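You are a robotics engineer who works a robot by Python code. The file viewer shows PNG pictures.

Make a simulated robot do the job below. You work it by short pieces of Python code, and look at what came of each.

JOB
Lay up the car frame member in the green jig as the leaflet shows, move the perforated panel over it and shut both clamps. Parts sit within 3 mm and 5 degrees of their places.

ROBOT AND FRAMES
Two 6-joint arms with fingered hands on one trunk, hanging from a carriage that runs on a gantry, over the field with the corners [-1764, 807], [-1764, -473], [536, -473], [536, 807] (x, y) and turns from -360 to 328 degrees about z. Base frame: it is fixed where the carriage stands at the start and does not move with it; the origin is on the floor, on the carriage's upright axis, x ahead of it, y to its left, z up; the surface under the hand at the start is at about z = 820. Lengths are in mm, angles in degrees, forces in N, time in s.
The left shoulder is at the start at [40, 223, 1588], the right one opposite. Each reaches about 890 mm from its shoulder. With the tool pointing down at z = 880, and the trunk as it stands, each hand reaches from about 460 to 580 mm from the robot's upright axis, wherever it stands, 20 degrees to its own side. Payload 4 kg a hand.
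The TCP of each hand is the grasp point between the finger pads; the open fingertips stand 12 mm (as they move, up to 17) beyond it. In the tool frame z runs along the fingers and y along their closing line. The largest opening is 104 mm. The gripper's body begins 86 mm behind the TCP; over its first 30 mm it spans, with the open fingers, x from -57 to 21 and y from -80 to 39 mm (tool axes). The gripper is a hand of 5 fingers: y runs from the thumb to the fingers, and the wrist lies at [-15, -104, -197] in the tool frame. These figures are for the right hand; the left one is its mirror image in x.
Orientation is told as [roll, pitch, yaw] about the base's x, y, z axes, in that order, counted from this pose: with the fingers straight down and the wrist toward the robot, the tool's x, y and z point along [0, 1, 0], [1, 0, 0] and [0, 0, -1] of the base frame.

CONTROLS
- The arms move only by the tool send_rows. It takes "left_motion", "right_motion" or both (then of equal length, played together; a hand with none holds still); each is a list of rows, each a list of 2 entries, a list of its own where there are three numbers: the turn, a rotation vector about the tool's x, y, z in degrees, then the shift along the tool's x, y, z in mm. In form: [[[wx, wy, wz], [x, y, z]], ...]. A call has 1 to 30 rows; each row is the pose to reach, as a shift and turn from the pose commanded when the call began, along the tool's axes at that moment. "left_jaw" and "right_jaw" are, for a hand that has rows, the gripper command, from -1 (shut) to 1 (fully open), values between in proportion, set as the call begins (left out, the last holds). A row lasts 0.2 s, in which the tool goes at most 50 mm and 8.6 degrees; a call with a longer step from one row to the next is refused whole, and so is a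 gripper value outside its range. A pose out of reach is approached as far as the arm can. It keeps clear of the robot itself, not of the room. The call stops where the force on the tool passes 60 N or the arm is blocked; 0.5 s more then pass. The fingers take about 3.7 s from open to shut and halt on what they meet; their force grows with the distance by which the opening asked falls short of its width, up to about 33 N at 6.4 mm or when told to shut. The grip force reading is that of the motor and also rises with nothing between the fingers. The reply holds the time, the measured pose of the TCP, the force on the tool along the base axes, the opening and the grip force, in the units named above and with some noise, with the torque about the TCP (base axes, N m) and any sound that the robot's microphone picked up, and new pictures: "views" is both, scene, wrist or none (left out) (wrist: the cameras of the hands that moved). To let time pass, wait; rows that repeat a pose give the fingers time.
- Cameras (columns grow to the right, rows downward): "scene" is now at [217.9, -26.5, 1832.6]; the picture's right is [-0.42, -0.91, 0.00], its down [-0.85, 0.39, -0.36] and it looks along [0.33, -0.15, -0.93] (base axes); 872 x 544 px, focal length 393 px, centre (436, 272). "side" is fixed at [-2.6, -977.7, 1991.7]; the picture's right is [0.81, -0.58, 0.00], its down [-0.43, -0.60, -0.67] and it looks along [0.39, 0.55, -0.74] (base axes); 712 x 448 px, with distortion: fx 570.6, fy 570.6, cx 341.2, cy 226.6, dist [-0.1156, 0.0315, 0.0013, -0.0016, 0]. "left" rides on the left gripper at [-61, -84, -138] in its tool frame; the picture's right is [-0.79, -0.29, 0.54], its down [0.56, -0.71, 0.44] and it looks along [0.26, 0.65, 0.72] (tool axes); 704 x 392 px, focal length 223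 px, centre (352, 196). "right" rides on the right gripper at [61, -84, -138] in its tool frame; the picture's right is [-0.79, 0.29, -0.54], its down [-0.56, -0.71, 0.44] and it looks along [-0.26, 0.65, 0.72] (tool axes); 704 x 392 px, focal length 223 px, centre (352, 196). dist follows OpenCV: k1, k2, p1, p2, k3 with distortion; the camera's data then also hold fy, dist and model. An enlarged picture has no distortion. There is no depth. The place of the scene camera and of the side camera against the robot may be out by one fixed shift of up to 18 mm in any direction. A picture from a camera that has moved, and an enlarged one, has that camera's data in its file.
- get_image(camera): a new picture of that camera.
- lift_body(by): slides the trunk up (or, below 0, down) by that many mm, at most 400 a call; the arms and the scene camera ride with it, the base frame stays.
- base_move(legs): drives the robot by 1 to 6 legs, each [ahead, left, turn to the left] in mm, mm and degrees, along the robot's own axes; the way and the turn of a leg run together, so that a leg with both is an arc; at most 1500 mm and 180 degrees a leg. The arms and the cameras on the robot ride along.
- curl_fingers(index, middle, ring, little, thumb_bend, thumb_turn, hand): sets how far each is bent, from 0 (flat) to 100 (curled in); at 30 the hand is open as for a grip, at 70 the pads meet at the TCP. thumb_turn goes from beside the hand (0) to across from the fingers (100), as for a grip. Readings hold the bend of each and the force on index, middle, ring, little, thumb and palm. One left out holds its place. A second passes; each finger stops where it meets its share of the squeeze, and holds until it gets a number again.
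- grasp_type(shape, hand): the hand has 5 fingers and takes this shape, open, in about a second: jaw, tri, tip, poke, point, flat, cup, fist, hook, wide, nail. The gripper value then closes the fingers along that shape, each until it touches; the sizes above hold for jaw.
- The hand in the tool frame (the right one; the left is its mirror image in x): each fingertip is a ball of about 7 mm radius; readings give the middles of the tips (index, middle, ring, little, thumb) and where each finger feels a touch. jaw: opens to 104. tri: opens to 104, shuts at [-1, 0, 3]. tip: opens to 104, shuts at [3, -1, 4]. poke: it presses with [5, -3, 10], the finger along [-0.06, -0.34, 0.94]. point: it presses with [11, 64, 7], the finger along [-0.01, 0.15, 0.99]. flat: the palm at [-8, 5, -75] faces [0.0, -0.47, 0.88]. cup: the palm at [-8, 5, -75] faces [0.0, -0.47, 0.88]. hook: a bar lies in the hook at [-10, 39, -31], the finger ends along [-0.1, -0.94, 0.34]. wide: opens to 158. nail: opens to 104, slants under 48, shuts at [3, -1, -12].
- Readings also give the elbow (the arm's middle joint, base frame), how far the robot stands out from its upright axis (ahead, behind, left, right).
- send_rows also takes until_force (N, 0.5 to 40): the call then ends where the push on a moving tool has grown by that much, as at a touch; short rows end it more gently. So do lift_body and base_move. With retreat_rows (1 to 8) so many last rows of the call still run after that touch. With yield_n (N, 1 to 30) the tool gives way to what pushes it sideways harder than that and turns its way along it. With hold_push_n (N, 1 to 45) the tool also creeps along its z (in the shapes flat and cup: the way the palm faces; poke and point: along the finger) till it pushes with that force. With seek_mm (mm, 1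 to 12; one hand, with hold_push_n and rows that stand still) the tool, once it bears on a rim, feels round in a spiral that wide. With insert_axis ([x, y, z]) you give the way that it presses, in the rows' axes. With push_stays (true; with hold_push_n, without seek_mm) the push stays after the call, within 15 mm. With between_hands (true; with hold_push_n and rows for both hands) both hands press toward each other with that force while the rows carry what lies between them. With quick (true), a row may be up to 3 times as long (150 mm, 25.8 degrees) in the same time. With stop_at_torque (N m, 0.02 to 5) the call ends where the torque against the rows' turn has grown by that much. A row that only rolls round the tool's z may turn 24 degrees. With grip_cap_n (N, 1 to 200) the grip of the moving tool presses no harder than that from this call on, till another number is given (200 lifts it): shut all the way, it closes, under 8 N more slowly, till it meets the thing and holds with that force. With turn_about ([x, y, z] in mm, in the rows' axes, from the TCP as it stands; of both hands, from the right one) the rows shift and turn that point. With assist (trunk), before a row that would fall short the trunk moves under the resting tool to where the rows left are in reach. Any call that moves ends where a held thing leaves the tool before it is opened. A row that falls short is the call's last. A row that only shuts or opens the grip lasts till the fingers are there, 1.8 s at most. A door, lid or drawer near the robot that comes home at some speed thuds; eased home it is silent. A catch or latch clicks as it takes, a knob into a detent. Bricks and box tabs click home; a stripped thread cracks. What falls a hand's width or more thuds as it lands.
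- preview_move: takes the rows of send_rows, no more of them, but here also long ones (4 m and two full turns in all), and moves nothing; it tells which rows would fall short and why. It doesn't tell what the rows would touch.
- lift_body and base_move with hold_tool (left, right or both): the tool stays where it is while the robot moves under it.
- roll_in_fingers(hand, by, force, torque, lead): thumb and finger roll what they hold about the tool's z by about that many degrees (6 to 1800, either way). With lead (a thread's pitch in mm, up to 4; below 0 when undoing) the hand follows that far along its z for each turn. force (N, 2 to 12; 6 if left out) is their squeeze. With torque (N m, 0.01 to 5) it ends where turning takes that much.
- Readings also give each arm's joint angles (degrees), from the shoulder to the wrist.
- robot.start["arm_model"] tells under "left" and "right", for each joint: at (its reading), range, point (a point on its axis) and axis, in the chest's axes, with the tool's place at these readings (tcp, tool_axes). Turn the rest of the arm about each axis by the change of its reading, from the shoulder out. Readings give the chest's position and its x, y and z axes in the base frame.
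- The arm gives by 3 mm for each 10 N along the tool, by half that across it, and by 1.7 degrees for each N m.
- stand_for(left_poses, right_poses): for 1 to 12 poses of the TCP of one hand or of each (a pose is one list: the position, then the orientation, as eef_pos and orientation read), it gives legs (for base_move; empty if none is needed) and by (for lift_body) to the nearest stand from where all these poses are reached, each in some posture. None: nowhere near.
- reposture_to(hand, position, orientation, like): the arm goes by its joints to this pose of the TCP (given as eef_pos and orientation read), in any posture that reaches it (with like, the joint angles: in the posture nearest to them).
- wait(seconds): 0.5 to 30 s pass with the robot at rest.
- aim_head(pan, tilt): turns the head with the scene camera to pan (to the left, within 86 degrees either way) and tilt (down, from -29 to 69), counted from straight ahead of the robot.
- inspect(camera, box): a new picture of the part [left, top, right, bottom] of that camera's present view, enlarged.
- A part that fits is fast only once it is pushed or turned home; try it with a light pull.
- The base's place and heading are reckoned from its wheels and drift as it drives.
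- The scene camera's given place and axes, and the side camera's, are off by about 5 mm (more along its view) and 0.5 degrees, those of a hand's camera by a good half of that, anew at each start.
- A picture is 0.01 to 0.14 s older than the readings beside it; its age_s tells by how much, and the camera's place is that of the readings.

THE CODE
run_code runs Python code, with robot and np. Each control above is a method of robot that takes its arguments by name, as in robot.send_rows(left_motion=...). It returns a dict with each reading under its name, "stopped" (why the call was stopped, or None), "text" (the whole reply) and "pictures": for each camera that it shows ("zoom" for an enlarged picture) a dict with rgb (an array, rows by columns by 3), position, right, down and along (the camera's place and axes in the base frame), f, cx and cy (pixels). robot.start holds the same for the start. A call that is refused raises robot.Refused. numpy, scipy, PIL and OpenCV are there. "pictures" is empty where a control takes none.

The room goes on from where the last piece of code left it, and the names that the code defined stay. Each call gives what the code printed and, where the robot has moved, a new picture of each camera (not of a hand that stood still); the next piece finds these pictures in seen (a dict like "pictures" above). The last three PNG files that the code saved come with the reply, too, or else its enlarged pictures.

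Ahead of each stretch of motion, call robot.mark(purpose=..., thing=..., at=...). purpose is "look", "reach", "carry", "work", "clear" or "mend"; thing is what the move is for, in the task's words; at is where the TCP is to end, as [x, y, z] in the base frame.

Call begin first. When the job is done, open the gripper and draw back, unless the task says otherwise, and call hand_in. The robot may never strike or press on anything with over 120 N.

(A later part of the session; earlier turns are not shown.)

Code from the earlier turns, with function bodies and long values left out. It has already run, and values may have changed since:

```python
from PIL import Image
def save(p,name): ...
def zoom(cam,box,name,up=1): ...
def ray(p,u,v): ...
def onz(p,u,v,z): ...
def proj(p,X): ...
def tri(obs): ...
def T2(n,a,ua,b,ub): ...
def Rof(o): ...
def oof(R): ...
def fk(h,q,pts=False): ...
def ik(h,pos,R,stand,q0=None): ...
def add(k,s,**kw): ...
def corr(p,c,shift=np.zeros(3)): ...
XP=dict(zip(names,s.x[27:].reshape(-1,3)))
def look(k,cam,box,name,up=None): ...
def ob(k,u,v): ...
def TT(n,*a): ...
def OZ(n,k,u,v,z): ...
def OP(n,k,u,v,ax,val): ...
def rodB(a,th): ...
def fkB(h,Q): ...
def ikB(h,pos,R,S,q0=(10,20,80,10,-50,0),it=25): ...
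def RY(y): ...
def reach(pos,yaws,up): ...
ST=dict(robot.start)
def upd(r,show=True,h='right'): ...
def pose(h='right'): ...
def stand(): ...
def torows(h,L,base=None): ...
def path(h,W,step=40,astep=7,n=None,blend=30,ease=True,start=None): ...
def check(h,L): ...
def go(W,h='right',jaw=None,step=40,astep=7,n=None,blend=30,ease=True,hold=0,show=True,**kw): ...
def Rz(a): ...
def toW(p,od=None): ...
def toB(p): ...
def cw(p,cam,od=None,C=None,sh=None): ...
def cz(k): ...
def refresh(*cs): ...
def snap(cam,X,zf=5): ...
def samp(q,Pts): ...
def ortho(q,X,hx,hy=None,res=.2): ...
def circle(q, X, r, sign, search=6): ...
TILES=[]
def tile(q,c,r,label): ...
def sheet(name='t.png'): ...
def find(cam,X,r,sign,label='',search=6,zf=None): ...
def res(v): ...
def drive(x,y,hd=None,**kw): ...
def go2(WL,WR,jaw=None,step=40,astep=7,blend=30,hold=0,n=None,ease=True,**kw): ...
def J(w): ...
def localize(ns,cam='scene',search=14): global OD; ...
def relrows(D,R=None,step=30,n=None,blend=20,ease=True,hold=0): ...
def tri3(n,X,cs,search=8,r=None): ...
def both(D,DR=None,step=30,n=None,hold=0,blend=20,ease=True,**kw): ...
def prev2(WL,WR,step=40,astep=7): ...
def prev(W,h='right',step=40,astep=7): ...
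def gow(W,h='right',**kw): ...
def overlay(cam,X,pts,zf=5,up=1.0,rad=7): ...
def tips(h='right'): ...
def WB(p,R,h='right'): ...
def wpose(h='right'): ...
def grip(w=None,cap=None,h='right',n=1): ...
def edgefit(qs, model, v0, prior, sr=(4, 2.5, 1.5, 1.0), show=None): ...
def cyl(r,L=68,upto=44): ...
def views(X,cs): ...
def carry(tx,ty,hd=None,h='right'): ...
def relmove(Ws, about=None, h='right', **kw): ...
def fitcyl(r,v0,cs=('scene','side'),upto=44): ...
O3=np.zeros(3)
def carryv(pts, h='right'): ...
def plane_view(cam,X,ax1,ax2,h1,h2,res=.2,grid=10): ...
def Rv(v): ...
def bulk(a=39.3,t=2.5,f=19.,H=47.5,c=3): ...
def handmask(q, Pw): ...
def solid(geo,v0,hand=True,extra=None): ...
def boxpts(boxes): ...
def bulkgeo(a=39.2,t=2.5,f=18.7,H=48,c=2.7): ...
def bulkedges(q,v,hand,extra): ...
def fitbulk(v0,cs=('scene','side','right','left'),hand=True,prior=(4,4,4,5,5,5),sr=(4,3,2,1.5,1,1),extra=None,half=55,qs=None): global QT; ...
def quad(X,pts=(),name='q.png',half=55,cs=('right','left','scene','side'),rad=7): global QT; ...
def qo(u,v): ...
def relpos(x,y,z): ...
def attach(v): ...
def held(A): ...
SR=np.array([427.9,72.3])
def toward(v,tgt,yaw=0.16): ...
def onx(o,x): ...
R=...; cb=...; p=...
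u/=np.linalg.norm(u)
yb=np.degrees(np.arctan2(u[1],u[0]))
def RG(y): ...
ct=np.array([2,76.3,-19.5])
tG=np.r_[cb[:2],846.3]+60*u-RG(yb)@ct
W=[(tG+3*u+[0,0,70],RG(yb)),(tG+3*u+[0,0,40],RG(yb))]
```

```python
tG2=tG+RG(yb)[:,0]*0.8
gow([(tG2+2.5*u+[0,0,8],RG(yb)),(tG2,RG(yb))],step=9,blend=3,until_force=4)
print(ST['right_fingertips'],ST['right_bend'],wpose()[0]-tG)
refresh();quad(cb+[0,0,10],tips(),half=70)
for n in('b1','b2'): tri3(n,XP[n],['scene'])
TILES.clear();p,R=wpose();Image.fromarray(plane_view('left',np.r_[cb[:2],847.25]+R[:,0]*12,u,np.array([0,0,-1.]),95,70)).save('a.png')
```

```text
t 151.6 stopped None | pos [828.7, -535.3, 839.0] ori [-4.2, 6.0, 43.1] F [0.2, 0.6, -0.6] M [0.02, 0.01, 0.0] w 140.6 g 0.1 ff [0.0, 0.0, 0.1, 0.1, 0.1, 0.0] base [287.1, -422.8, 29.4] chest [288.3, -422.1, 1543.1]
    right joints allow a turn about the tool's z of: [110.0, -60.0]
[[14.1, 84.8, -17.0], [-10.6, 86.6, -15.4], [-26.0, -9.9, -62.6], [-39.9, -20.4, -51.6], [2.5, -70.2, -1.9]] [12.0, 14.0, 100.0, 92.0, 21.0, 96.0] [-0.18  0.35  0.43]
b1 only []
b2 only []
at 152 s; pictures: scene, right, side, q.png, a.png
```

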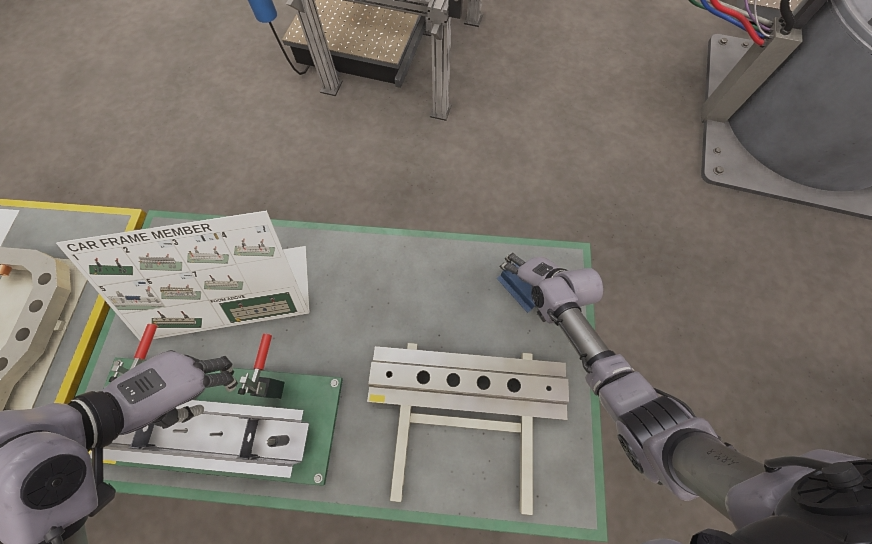

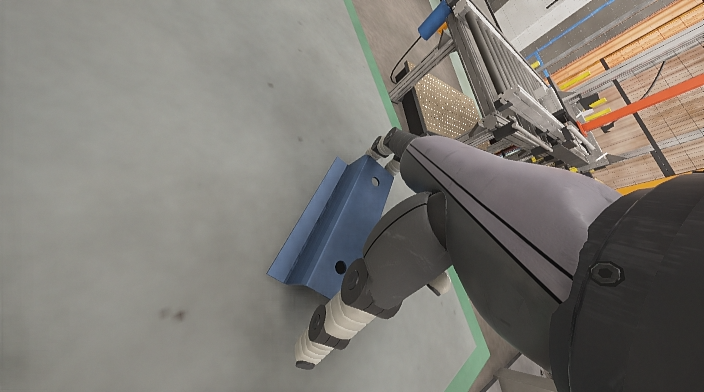

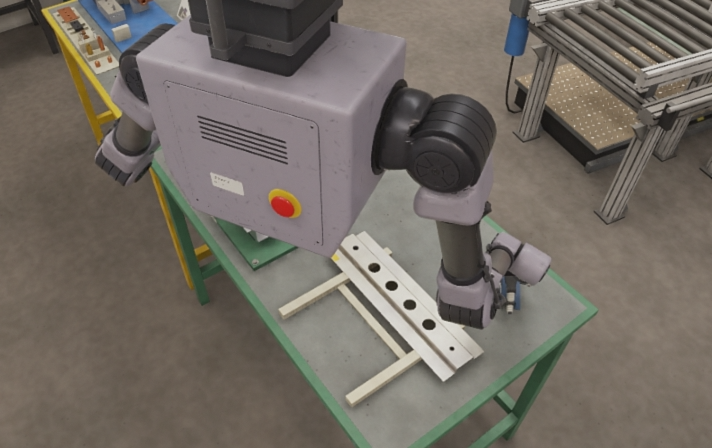

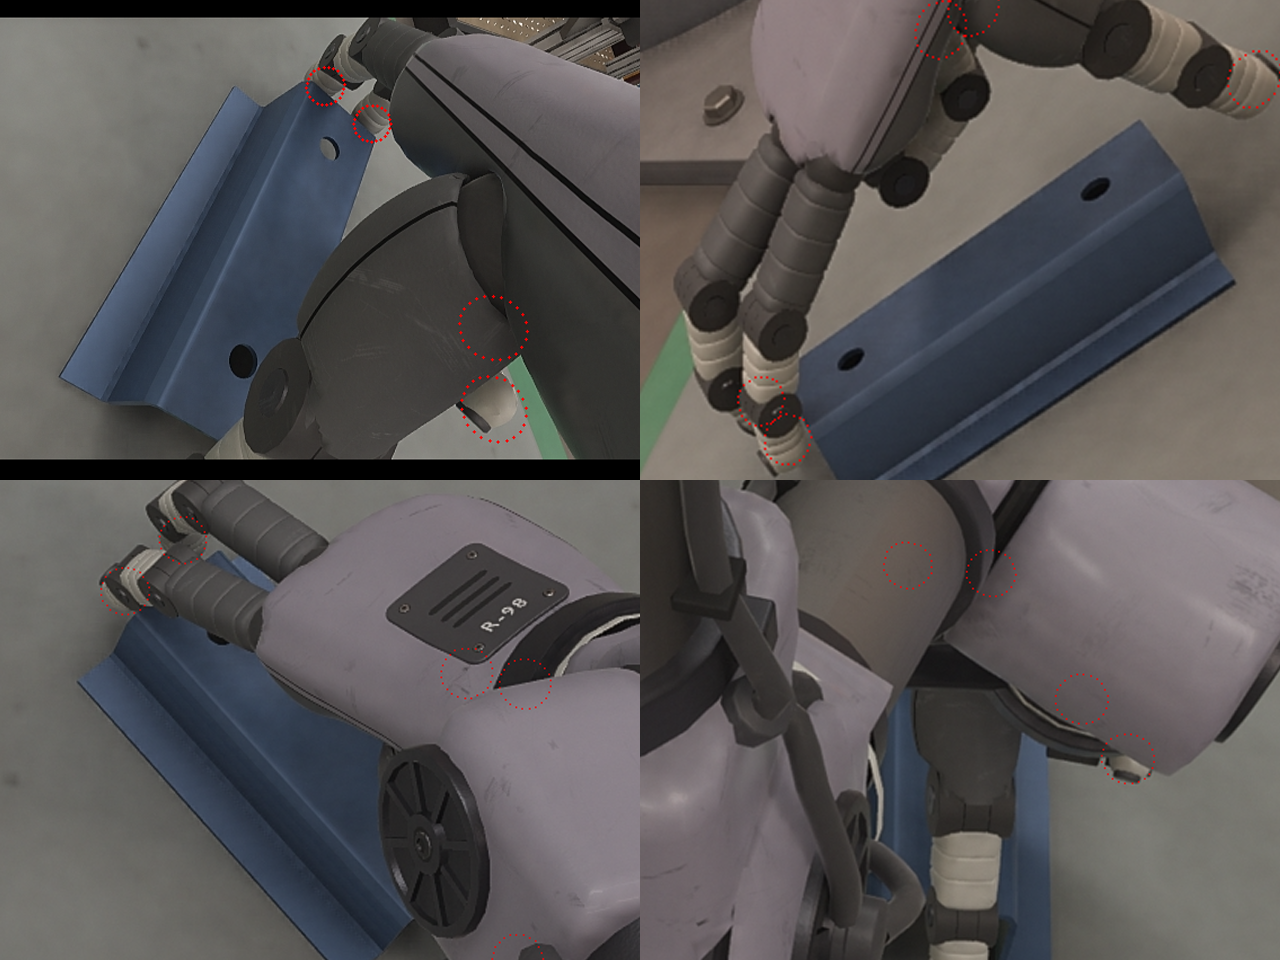

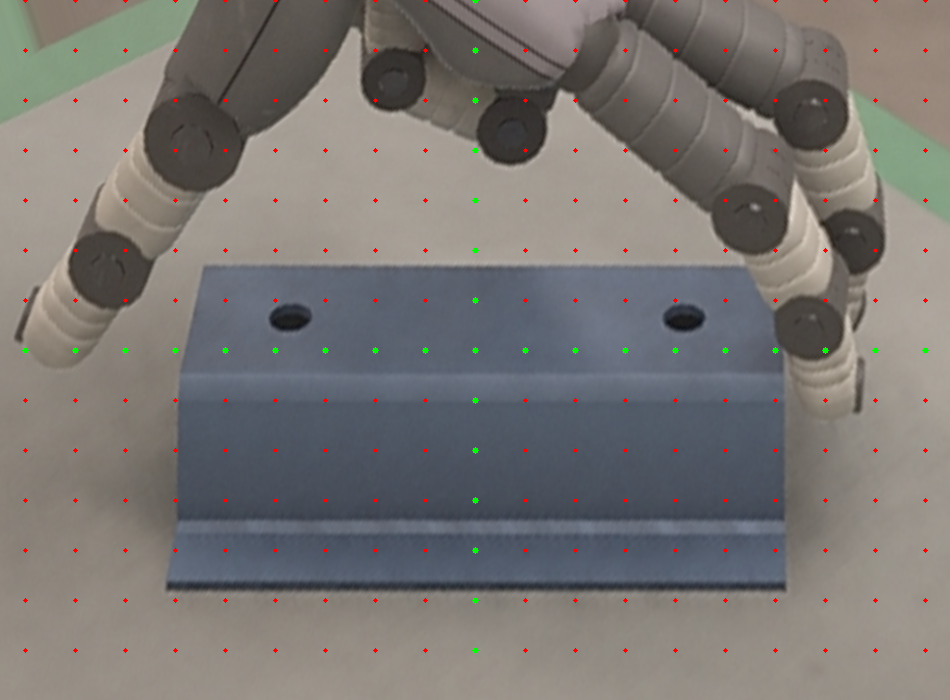

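```python
upd(robot.curl_fingers(thumb_bend=50,hand='right'));print(ST['right_fingertips'],ST['right_bend'])
if ST['right_finger forces'][4]<8:
    upd(robot.wait(seconds=0.8));print(ST['right_fingertips'],ST['right_bend'])
refresh();quad(cb+[0,0,10],half=70)
p,R=wpose();Image.fromarray(plane_view('left',np.r_[cb[:2],847.25]+R[:,0]*6,u,np.array([0,0,-1.]),95,70)).save('a.png')
```

```text
t 152.9 stopped None | pos [828.6, -535.5, 839.1] ori [-4.2, 6.0, 43.1] F [-0.8, -0.1, -0.9] M [0.04, -0.03, -0.01] w 120.9 g 0.8 ff [0.4, 0.0, 0.1, 0.1, 1.2, 0.0] base [287.1, -422.8, 29.4] chest [288.2, -422.2, 1543.1]
    right_touch: [[14.0, 77.3, -21.3], -, -, -, [5.1, -41.6, -6.8]]
[[14.1, 84.8, -17.0], [-10.6, 86.6, -15.4], [-26.0, -9.9, -62.6], [-40.6, -16.7, -61.2], [4.9, -49.4, 2.5]] [12.0, 14.0, 100.0, 96.0, 40.0, 96.0]
t 153.7 stopped None | pos [829.0, -535.4, 839.5] ori [-4.2, 6.1, 43.1] F [-0.2, 0.0, 1.4] M [-0.06, 0.12, 0.0] w 117.5 g 7.8 ff [4.2, 3.4, 0.0, 0.1, 7.7, 0.1] base [287.1, -422.8, 29.4] chest [288.3, -422.2, 1543.1]
    right_touch: [[15.0, 84.9, -21.7], [-9.5, 85.2, -18.0], -, -, [6.1, -34.6, -7.8]]
[[15.3, 90.2, -21.5], [-10.1, 89.1, -17.4], [-26.0, -9.9, -62.6], [-41.1, -13.6, -64.5], [6.2, -39.6, 5.1]] [7.0, 11.0, 100.0, 98.0, 52.0, 95.0]
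at 154 s; pictures: scene, right, side, q.png, a.png
```

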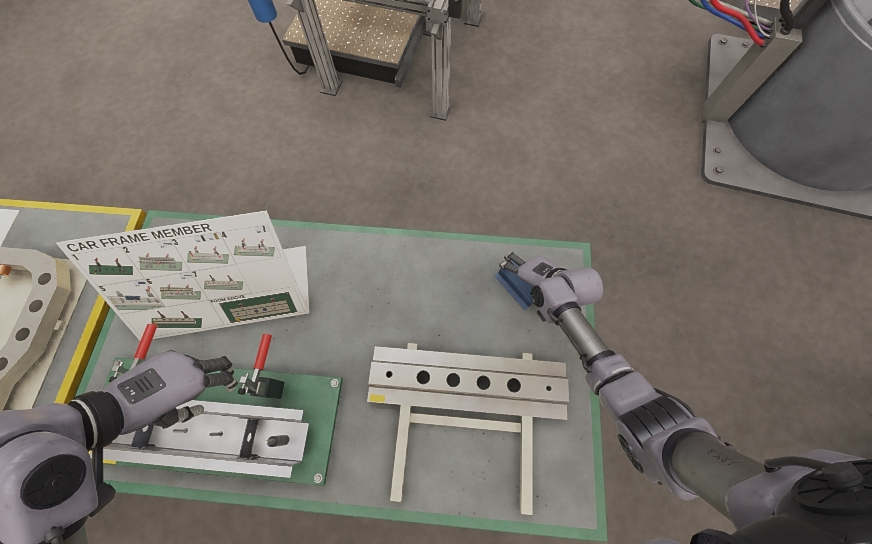

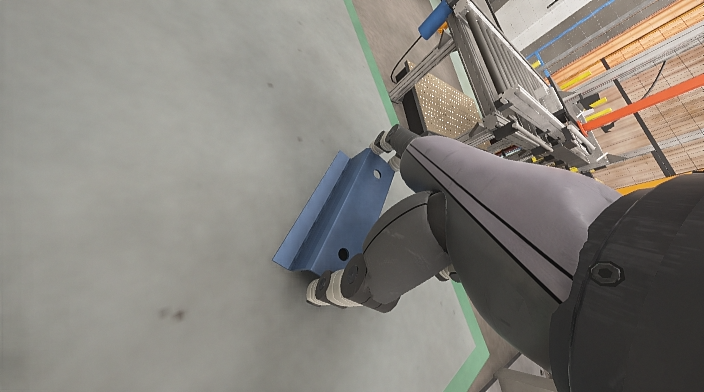

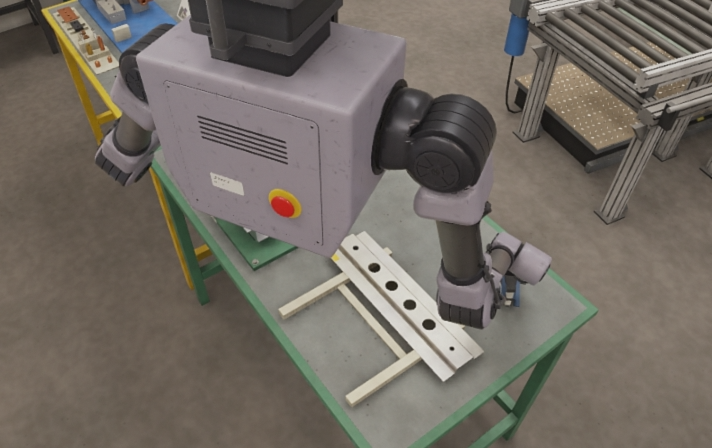

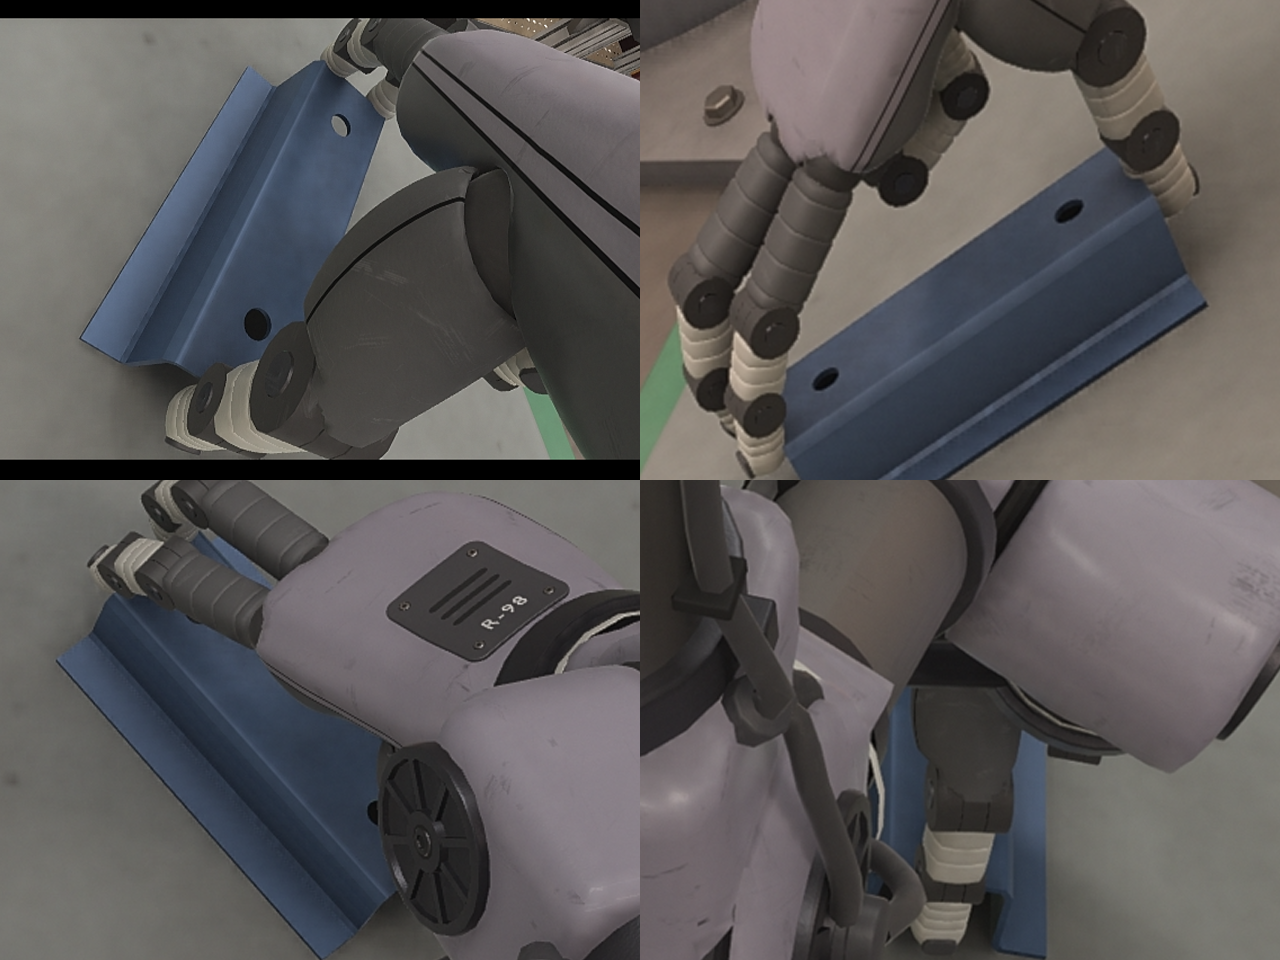

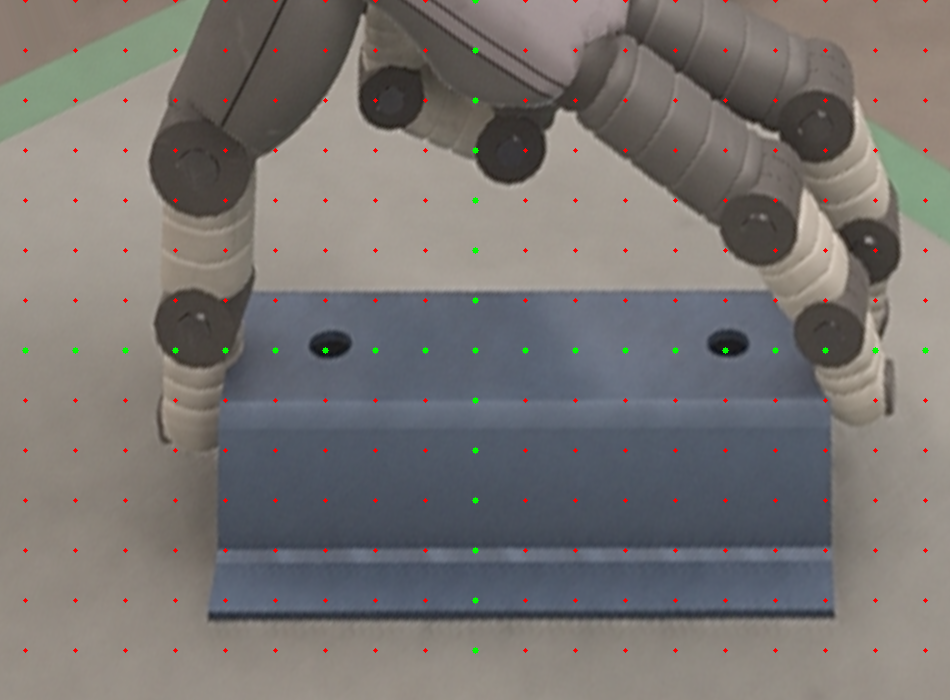

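```python
robot.mark(purpose='carry',thing='blue bracket',at=[427,163,880])
relmove([((0,0,14),O3)],step=6,hold=2);print(ST['right_fingertips'],ST['right_bend'])
refresh();quad(cb+9*u+[0,0,20],half=70)
p,R=wpose();Image.fromarray(plane_view('left',np.r_[cb[:2],847.25+14]+R[:,0]*6,u,np.array([0,0,-1.]),95,70)).save('a.png')
```

```text
t 155.1 stopped stopped in row 6 (right hand): the held thing left the tool; the commanded pose is now the measured one | pos [829.5, -534.6, 853.2] ori [-3.8, 5.6, 43.2] F [0.0, -0.4, -1.1] M [0.01, -0.01, 0.02] w 105.0 g 0.1 ff [0.0, 0.0, 0.0, 0.1, 0.2, 0.0] base [287.1, -422.8, 29.4] chest [288.3, -422.2, 1543.1]
    right joints allow a turn about the tool's z of: [120.0, -60.0]
    stopped in row 6 (right hand): the held thing left the tool; the commanded pose is now the measured one
[[14.8, 84.8, -17.6], [-10.1, 85.3, -16.5], [-26.0, -9.9, -62.6], [-42.7, -10.3, -67.0], [6.2, -31.8, 4.6]] [11.0, 14.0, 100.0, 100.0, 69.0, 96.0]
at 155 s; pictures: scene, right, side, q.png, a.png
```

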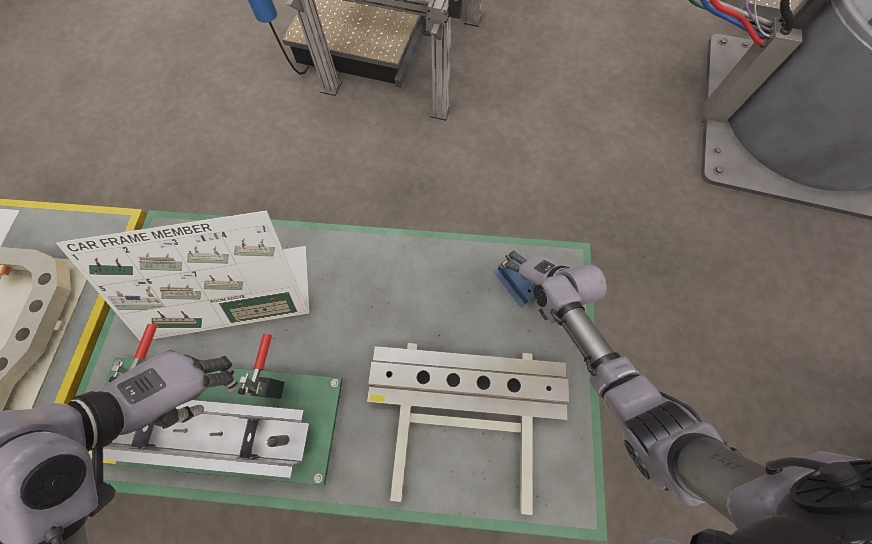

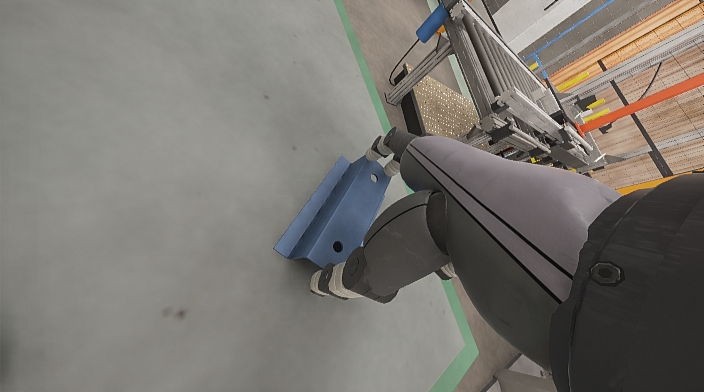

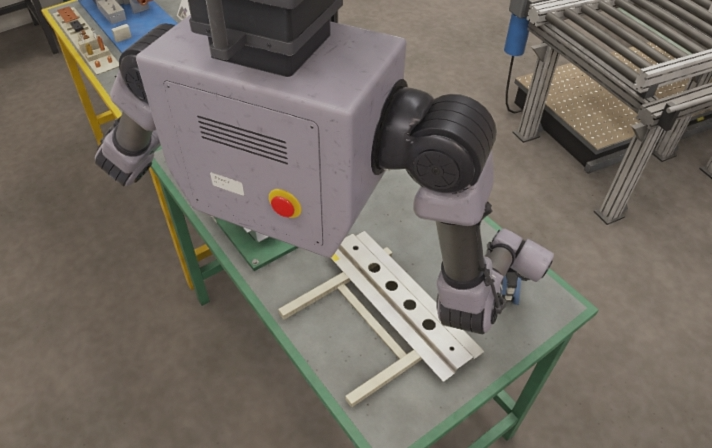

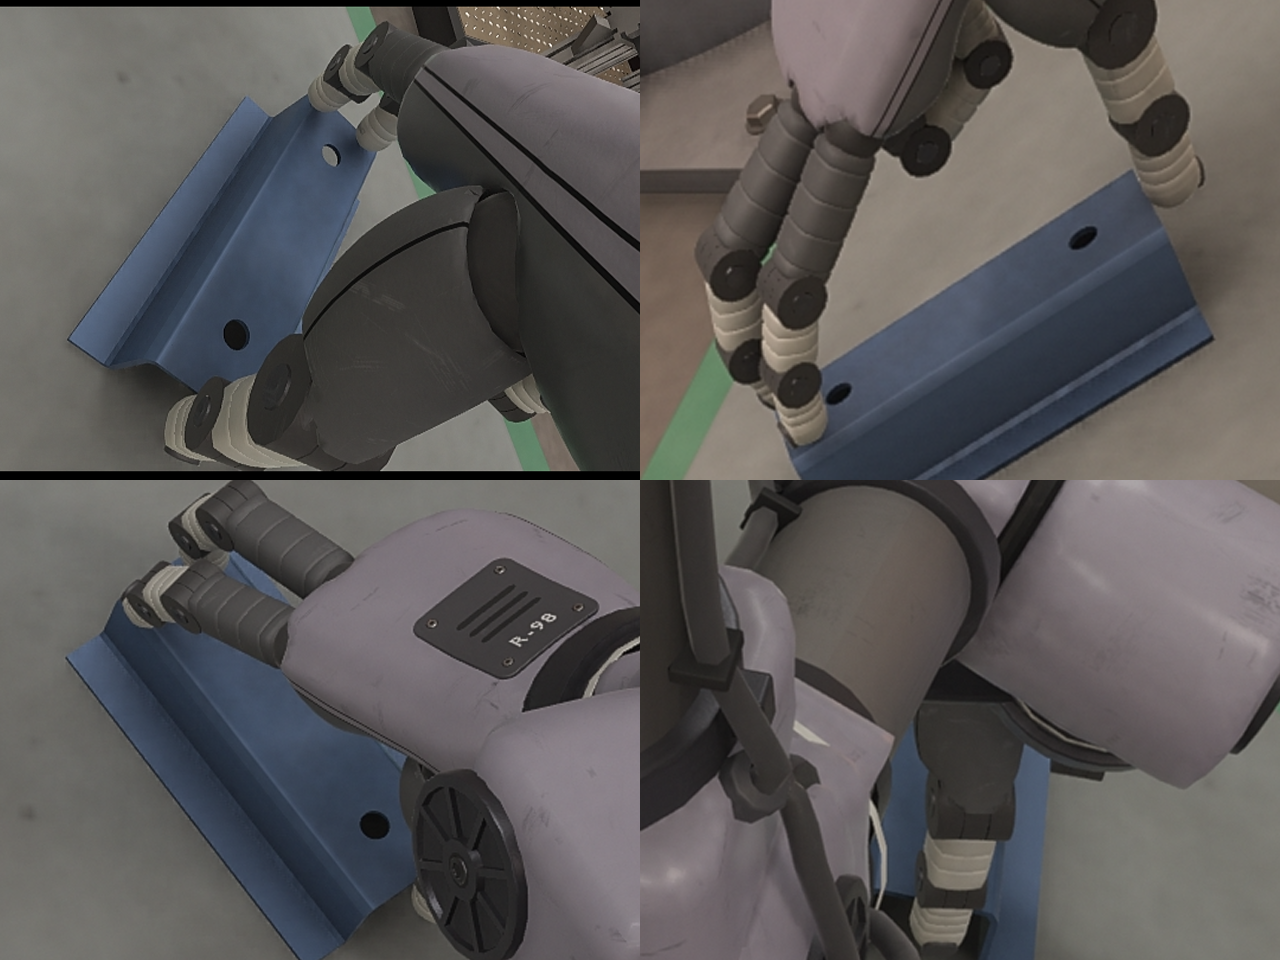

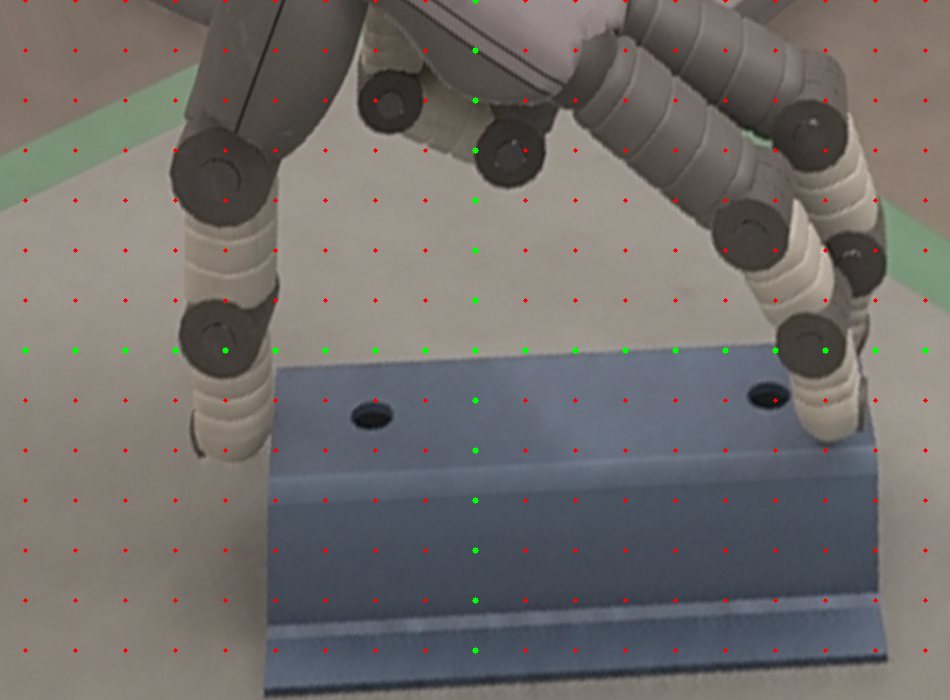

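```python
robot.mark(purpose='mend',thing='blue bracket',at=[850,-500,848])
relmove([(-2*u+[0,0,12],O3),(12*u+[0,0,45],O3)],step=20,blend=5)
upd(robot.grasp_type(shape='tri',hand='right'));print(ST['right_fingertips'],ST['right_bend'])
refresh();B1=tri3('b1',XP['b1']+18*u,['scene'],10);B2=tri3('b2',XP['b2']+18*u,['scene','left'],10)
for n in('b1','b2'): tri3(n,XP[n]+18*u,['left'],10)
sheet()
p,R=wpose();Image.fromarray(plane_view('left',p+R@[12,0,-30],R[:,1],R[:,2],80,60)).save('a.png')
pl,Rl=wpose('left');print(ST['left_fingertips'])
Image.fromarray(np.hstack([plane_view('left',pl+Rl@[-10,10,-20],Rl[:,1],Rl[:,2],50,40),plane_view('left',pl+Rl@[10,10,-20],Rl[:,1],Rl[:,2],50,40)])).save('b.png')
```

```text
t 156.3 stopped None | pos [837.5, -525.8, 897.7] ori [-3.7, 5.8, 43.2] F [0.3, 0.3, -0.2] M [0.02, 0.01, 0.0] w 104.6 g 0.1 ff [0.1, 0.0, 0.1, 0.0, 0.1, 0.0] base [287.1, -422.8, 29.4] chest [288.2, -422.1, 1543.1]
    right joints allow a turn about the tool's z of: [140.0, -90.0]
t 157.2 stopped None | pos [837.8, -525.8, 897.5] ori [-3.7, 5.7, 43.2] F [-0.6, 0.3, 0.8] M [-0.02, 0.01, -0.02] w 95.4 g 0.0 ff [0.1, 0.1, 0.1, 0.0, 0.0, 0.1] base [287.1, -422.8, 29.4] chest [288.3, -422.2, 1543.1]
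[[11.6, 59.6, 2.2], [-9.4, 60.0, 2.8], [-25.7, -8.1, -57.0], [-43.0, -9.5, -63.9], [0.2, -59.3, 1.7]] [30.0, 30.0, 96.0, 97.0, 34.0, 98.0]
b1 only []
b2 [ 826.68 -534.05  843.59] [0.45 0.45] ['scene', 'left']
b1 only [('left', array([ 885.92, -479.71,  847.24]))]
b2 only [('left', array([ 823.91, -529.64,  847.25]))]
[[-8.2, 25.4, 4.2], [8.9, 24.8, 3.9], [25.9, -6.3, -54.6], [41.8, -9.4, -62.0], [0.3, -27.0, 3.6]]
at 159 s; pictures: scene, right, side, t.png, a.png, b.png
```

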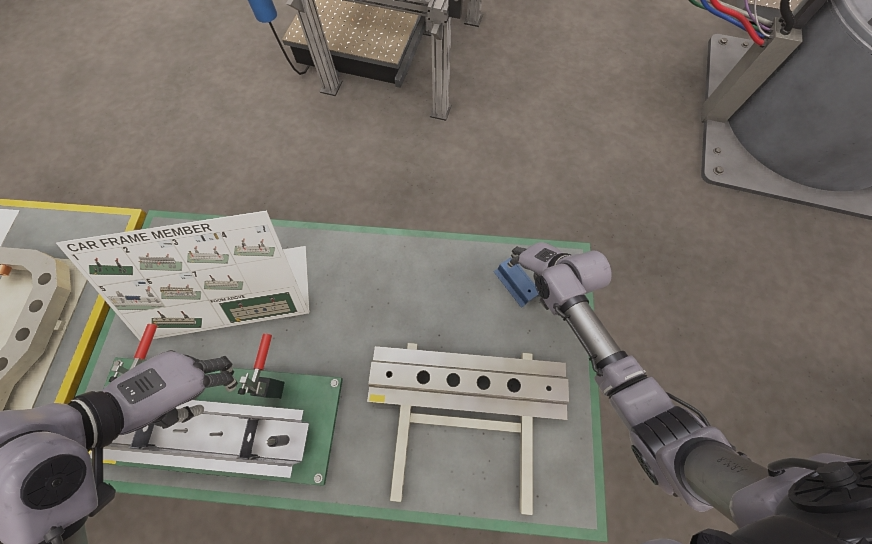

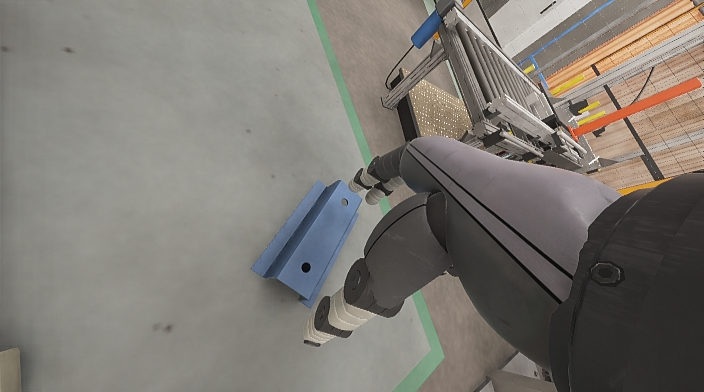

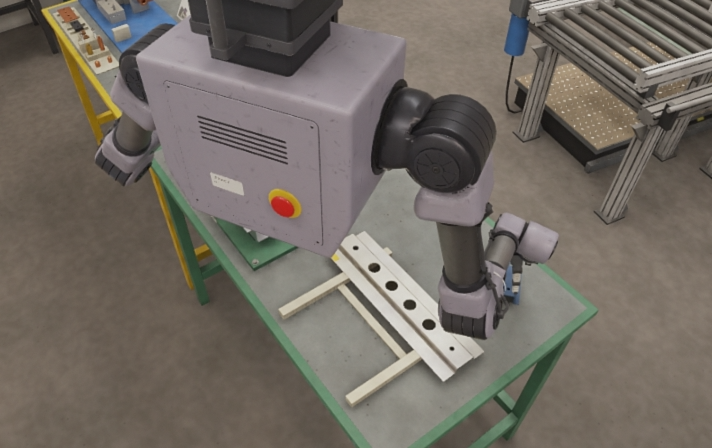

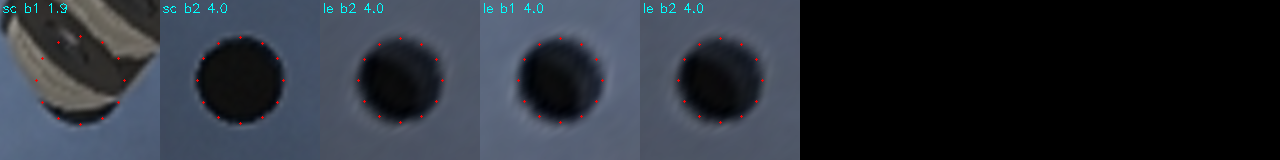

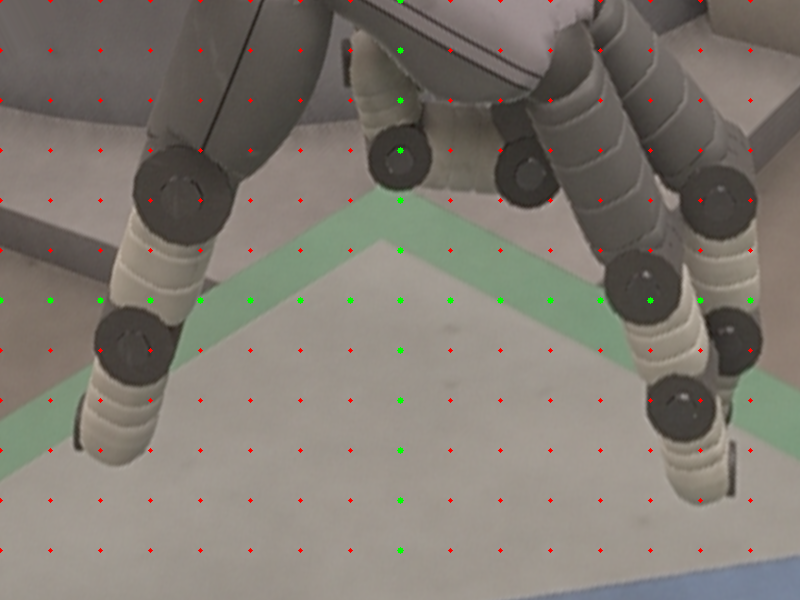

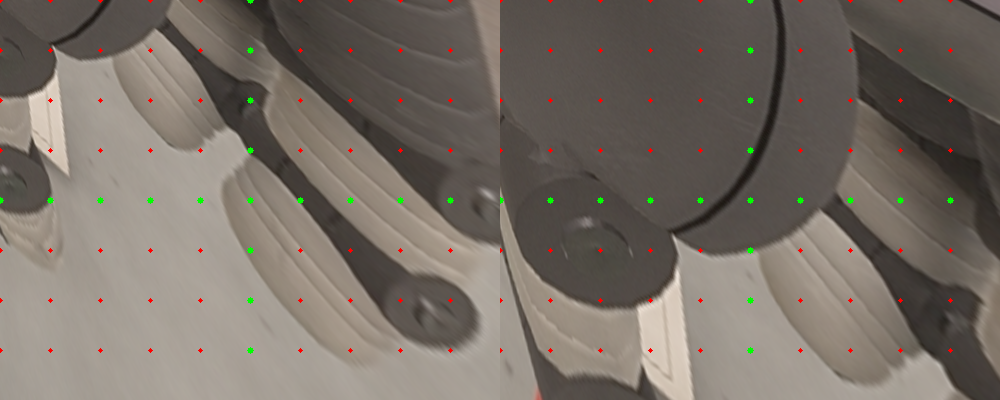

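```python
B2=find('scene',XP['b2']+18*u,4.3,1,search=10)['c'];TILES.clear()
u2=np.array([885.92-823.91,-479.71+529.64,0]);u2/=np.linalg.norm(u2);cb2=B2+40*u2;yb2=np.degrees(np.arctan2(u2[1],u2[0]))-90;print(B2,cb2,yb2)
tG=np.r_[cb2[:2],847.25-6.5+3.3]-RY(yb2)@[-1,12,0]
W=[(tG+[0,0,35],RY(yb2)),(tG,RY(yb2))];prev(W,astep=8);print(check('right',path('right',[WB(*w) for w in W],40,8)))
```

```text
[ 824.98 -533.46  847.25] [ 856.13 -508.37  847.25] -51.1592358279349
every row is in reach
[[ -2.45  12.31  79.52  17.75 -45.86 -16.67  35.31]
 [ -2.72  10.74  78.91  11.41 -44.12  -7.82  33.74]
 [ -2.79   8.92  77.77   3.56 -42.6    3.05  31.92]
 [ -2.6    7.19  76.22  -4.47 -41.74  14.32  30.19]
 [ -2.16   5.59  74.35 -12.38 -41.66  25.76  28.59]
 [ -1.48   4.15  72.26 -19.78 -42.4   37.03  27.15]
 [ -0.55   2.85  70.02 -26.37 -43.97  47.82  25.85]
 [  0.63   1.67  67.64 -31.94 -46.25  57.93  24.67]
 [  2.06   0.59  65.12 -36.43 -49.08  67.29  23.59]
 [  3.75  -0.39  62.4  -39.86 -52.31  75.98  22.61]
 [  5.68  -1.26  59.46 -42.32 -55.78  84.11  21.74]
 [  7.85  -2.02  56.24 -43.88 -59.33  91.82  20.98]
 [ 10.34  -2.56  52.01 -44.81 -62.05  99.22  20.44]
 [ 13.14  -2.58  44.68 -46.17 -60.69 105.6   20.42]
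 [ 15.49  -2.31  37.34 -48.06 -57.2  109.76  17.34]]
at 161 s; pictures: scene, side, 801_zoom.png
```

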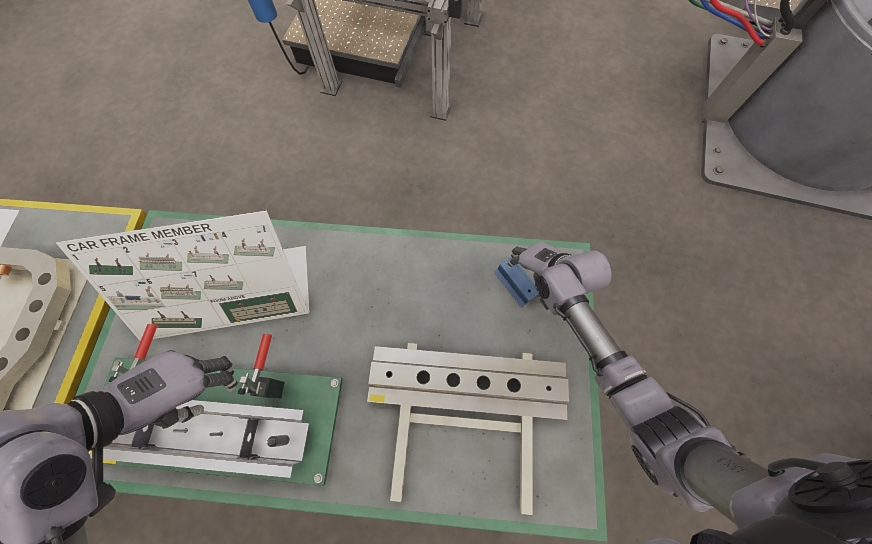

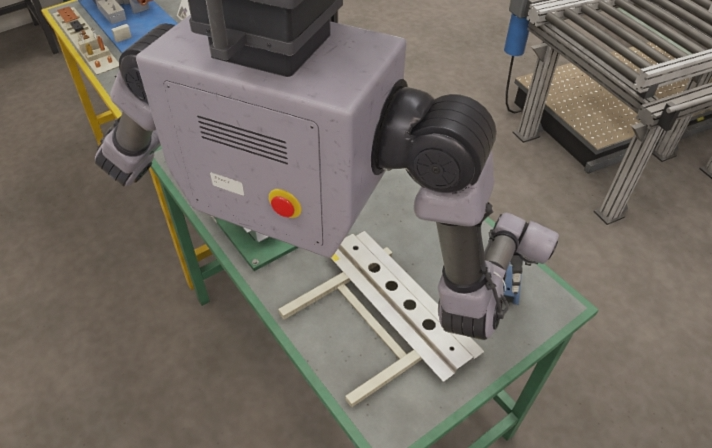

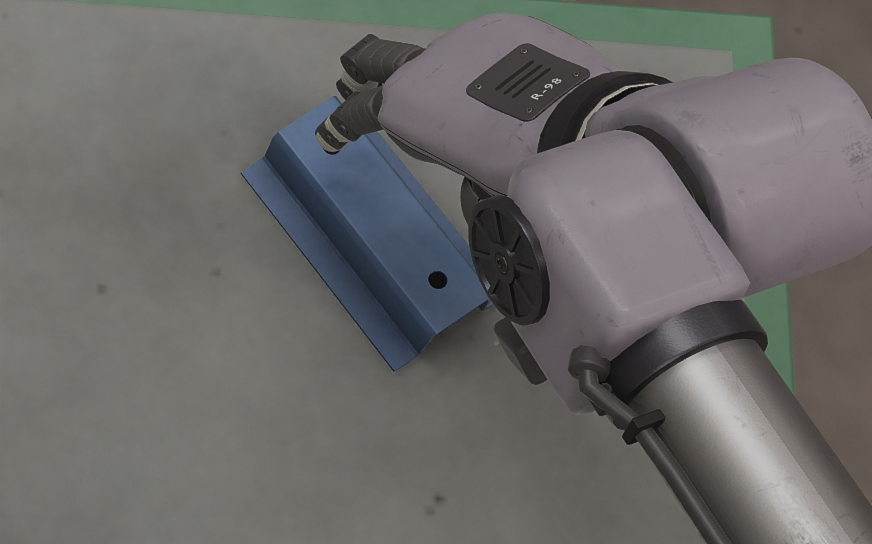

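```python
robot.mark(purpose='reach',thing='blue bracket',at=[float(x) for x in tG])
upd(robot.curl_fingers(index=41,middle=41,thumb_bend=58,hand='right'))
gow([(tG+[0,0,24],RY(yb2))],astep=8.2)
print(ST['right_fingertips'],ST['right_bend'],wpose()[0]-tG)
refresh();quad(cb2+[0,0,5],tips()[[0,1,4]],half=65)
tri3('b2',B2,['side'],5);tri3('b1',B2+80*u2,['side'],5);tri3('b1',B2+80*u2,['right'],8);print(B2,B2+80*u2);TILES.clear()
```

```text
t 162.1 stopped None | pos [837.8, -525.8, 897.5] ori [-3.7, 5.7, 43.2] F [-0.4, -0.5, 0.1] M [0.03, 0.02, 0.02] w 59.3 g 0.0 ff [0.1, 0.0, 0.0, 0.0, 0.0, 0.1] base [287.1, -422.8, 29.4] chest [288.3, -422.2, 1543.1]
t 165.4 stopped None | pos [845.5, -501.1, 871.4] ori [0.0, 0.0, -51.1] F [0.1, 0.9, 0.8] M [-0.03, 0.03, -0.02] w 55.3 g 0.1 ff [0.0, 0.0, 0.1, 0.0, 0.0, 0.0] base [287.1, -422.8, 29.4] chest [288.2, -422.2, 1543.1]
    right joints allow a turn about the tool's z of: [40.0, -160.0]
[[9.8, 45.1, 3.9], [-10.2, 45.0, 4.4], [-26.4, -6.8, -56.1], [-41.6, -9.9, -62.0], [5.4, -25.8, 4.2]] [41.0, 41.0, 95.0, 96.0, 49.0, 98.0] [-0.94 -0.92 23.85]
b2 only [('side', array([ 825.05, -533.49,  847.25]))]
b1 only []
b1 only [('right', array([ 885.89, -486.37,  847.25]))]
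[ 824.98 -533.46  847.25] [ 887.29 -483.29  847.25]
at 165 s; pictures: scene, right, side, q.png
```

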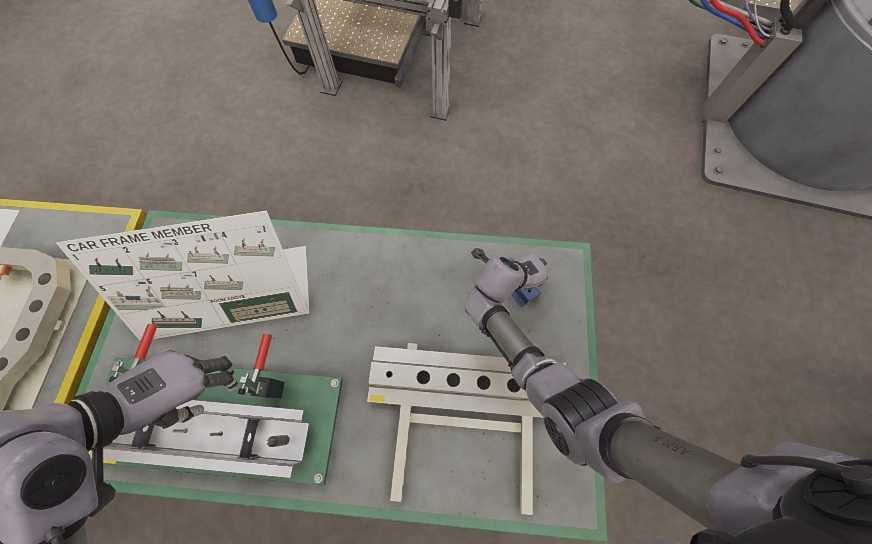

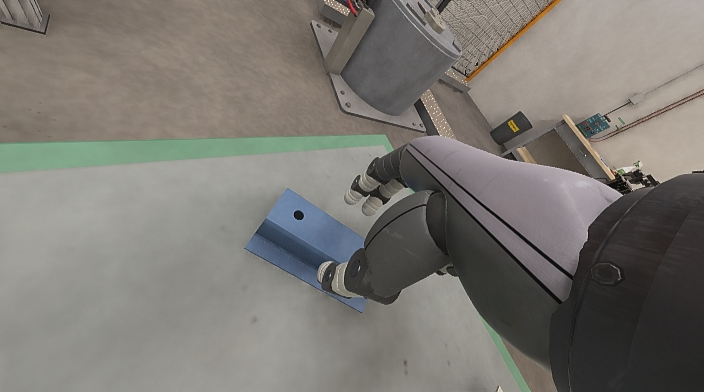

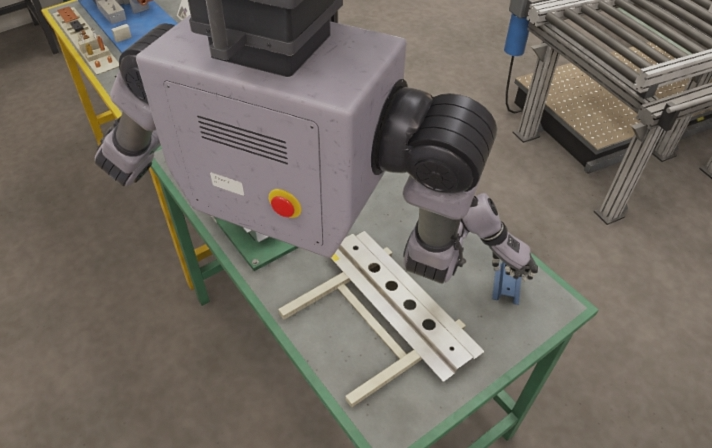

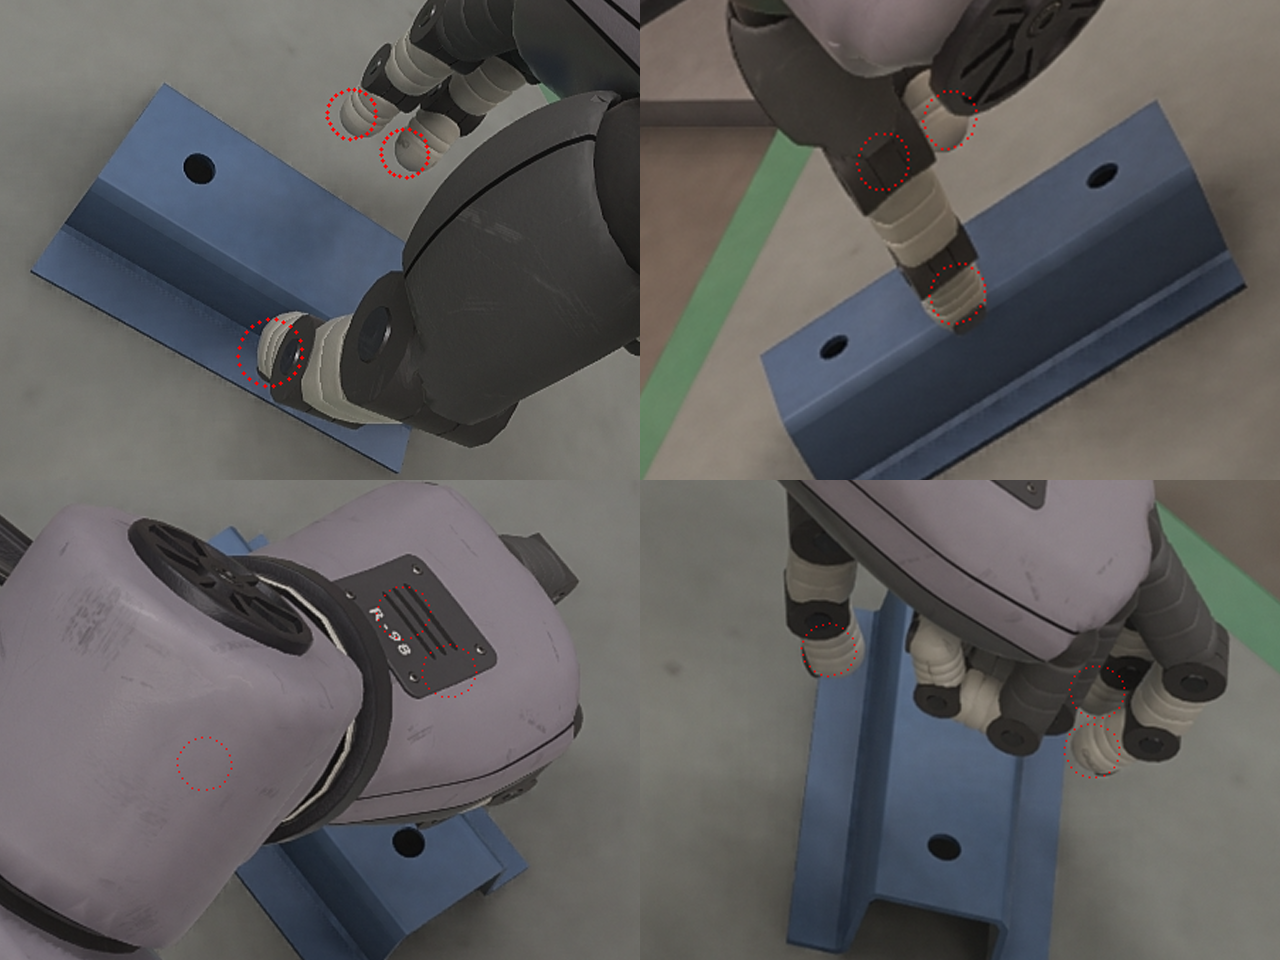

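```python
relmove([(np.array([0,0,-23.3])+RY(yb2)@[-1,.5,0],O3)],step=12)
upd(robot.curl_fingers(index=62,middle=62,thumb_bend=85,thumb_turn=100,hand='right'));print(ST['right_fingertips'],ST['right_bend'])
if ST['right_finger forces'][4]<10:
    upd(robot.wait(seconds=0.8));print(ST['right_fingertips'],ST['right_bend'])
refresh();quad(cb2,half=65);print(wpose()[0]-tG)
```

```text
t 166.5 stopped None | pos [845.9, -501.4, 847.2] ori [0.0, 0.0, -50.9] F [0.4, 0.0, -0.6] M [0.0, 0.0, 0.02] w 55.3 g 0.1 ff [0.0, 0.0, 0.0, 0.0, 0.0, 0.0] base [287.1, -422.8, 29.4] chest [288.2, -422.2, 1543.1]
    right joints allow a turn about the tool's z of: [20.0, -150.0]
t 167.7 stopped None | pos [845.7, -501.5, 847.6] ori [-0.1, -0.2, -51.0] F [-0.8, 0.8, 1.5] M [-0.05, -0.06, -0.07] w 33.9 g 11.4 ff [5.3, 5.8, 0.0, 0.0, 11.8, 0.0] base [287.1, -422.8, 29.4] chest [288.3, -422.1, 1543.1]
    right_touch: [[9.3, 34.0, 5.5], [-9.6, 33.8, 6.4], -, -, [-1.1, -4.4, 1.7]]
[[9.2, 39.2, 4.4], [-9.7, 38.7, 5.1], [-26.4, -6.8, -56.1], [-41.6, -9.9, -62.0], [-0.5, -8.6, 1.2]] [45.0, 45.0, 95.0, 96.0, 66.0, 100.0]
[-0.74 -1.32  0.05]
at 168 s; pictures: scene, right, side, q.png
```

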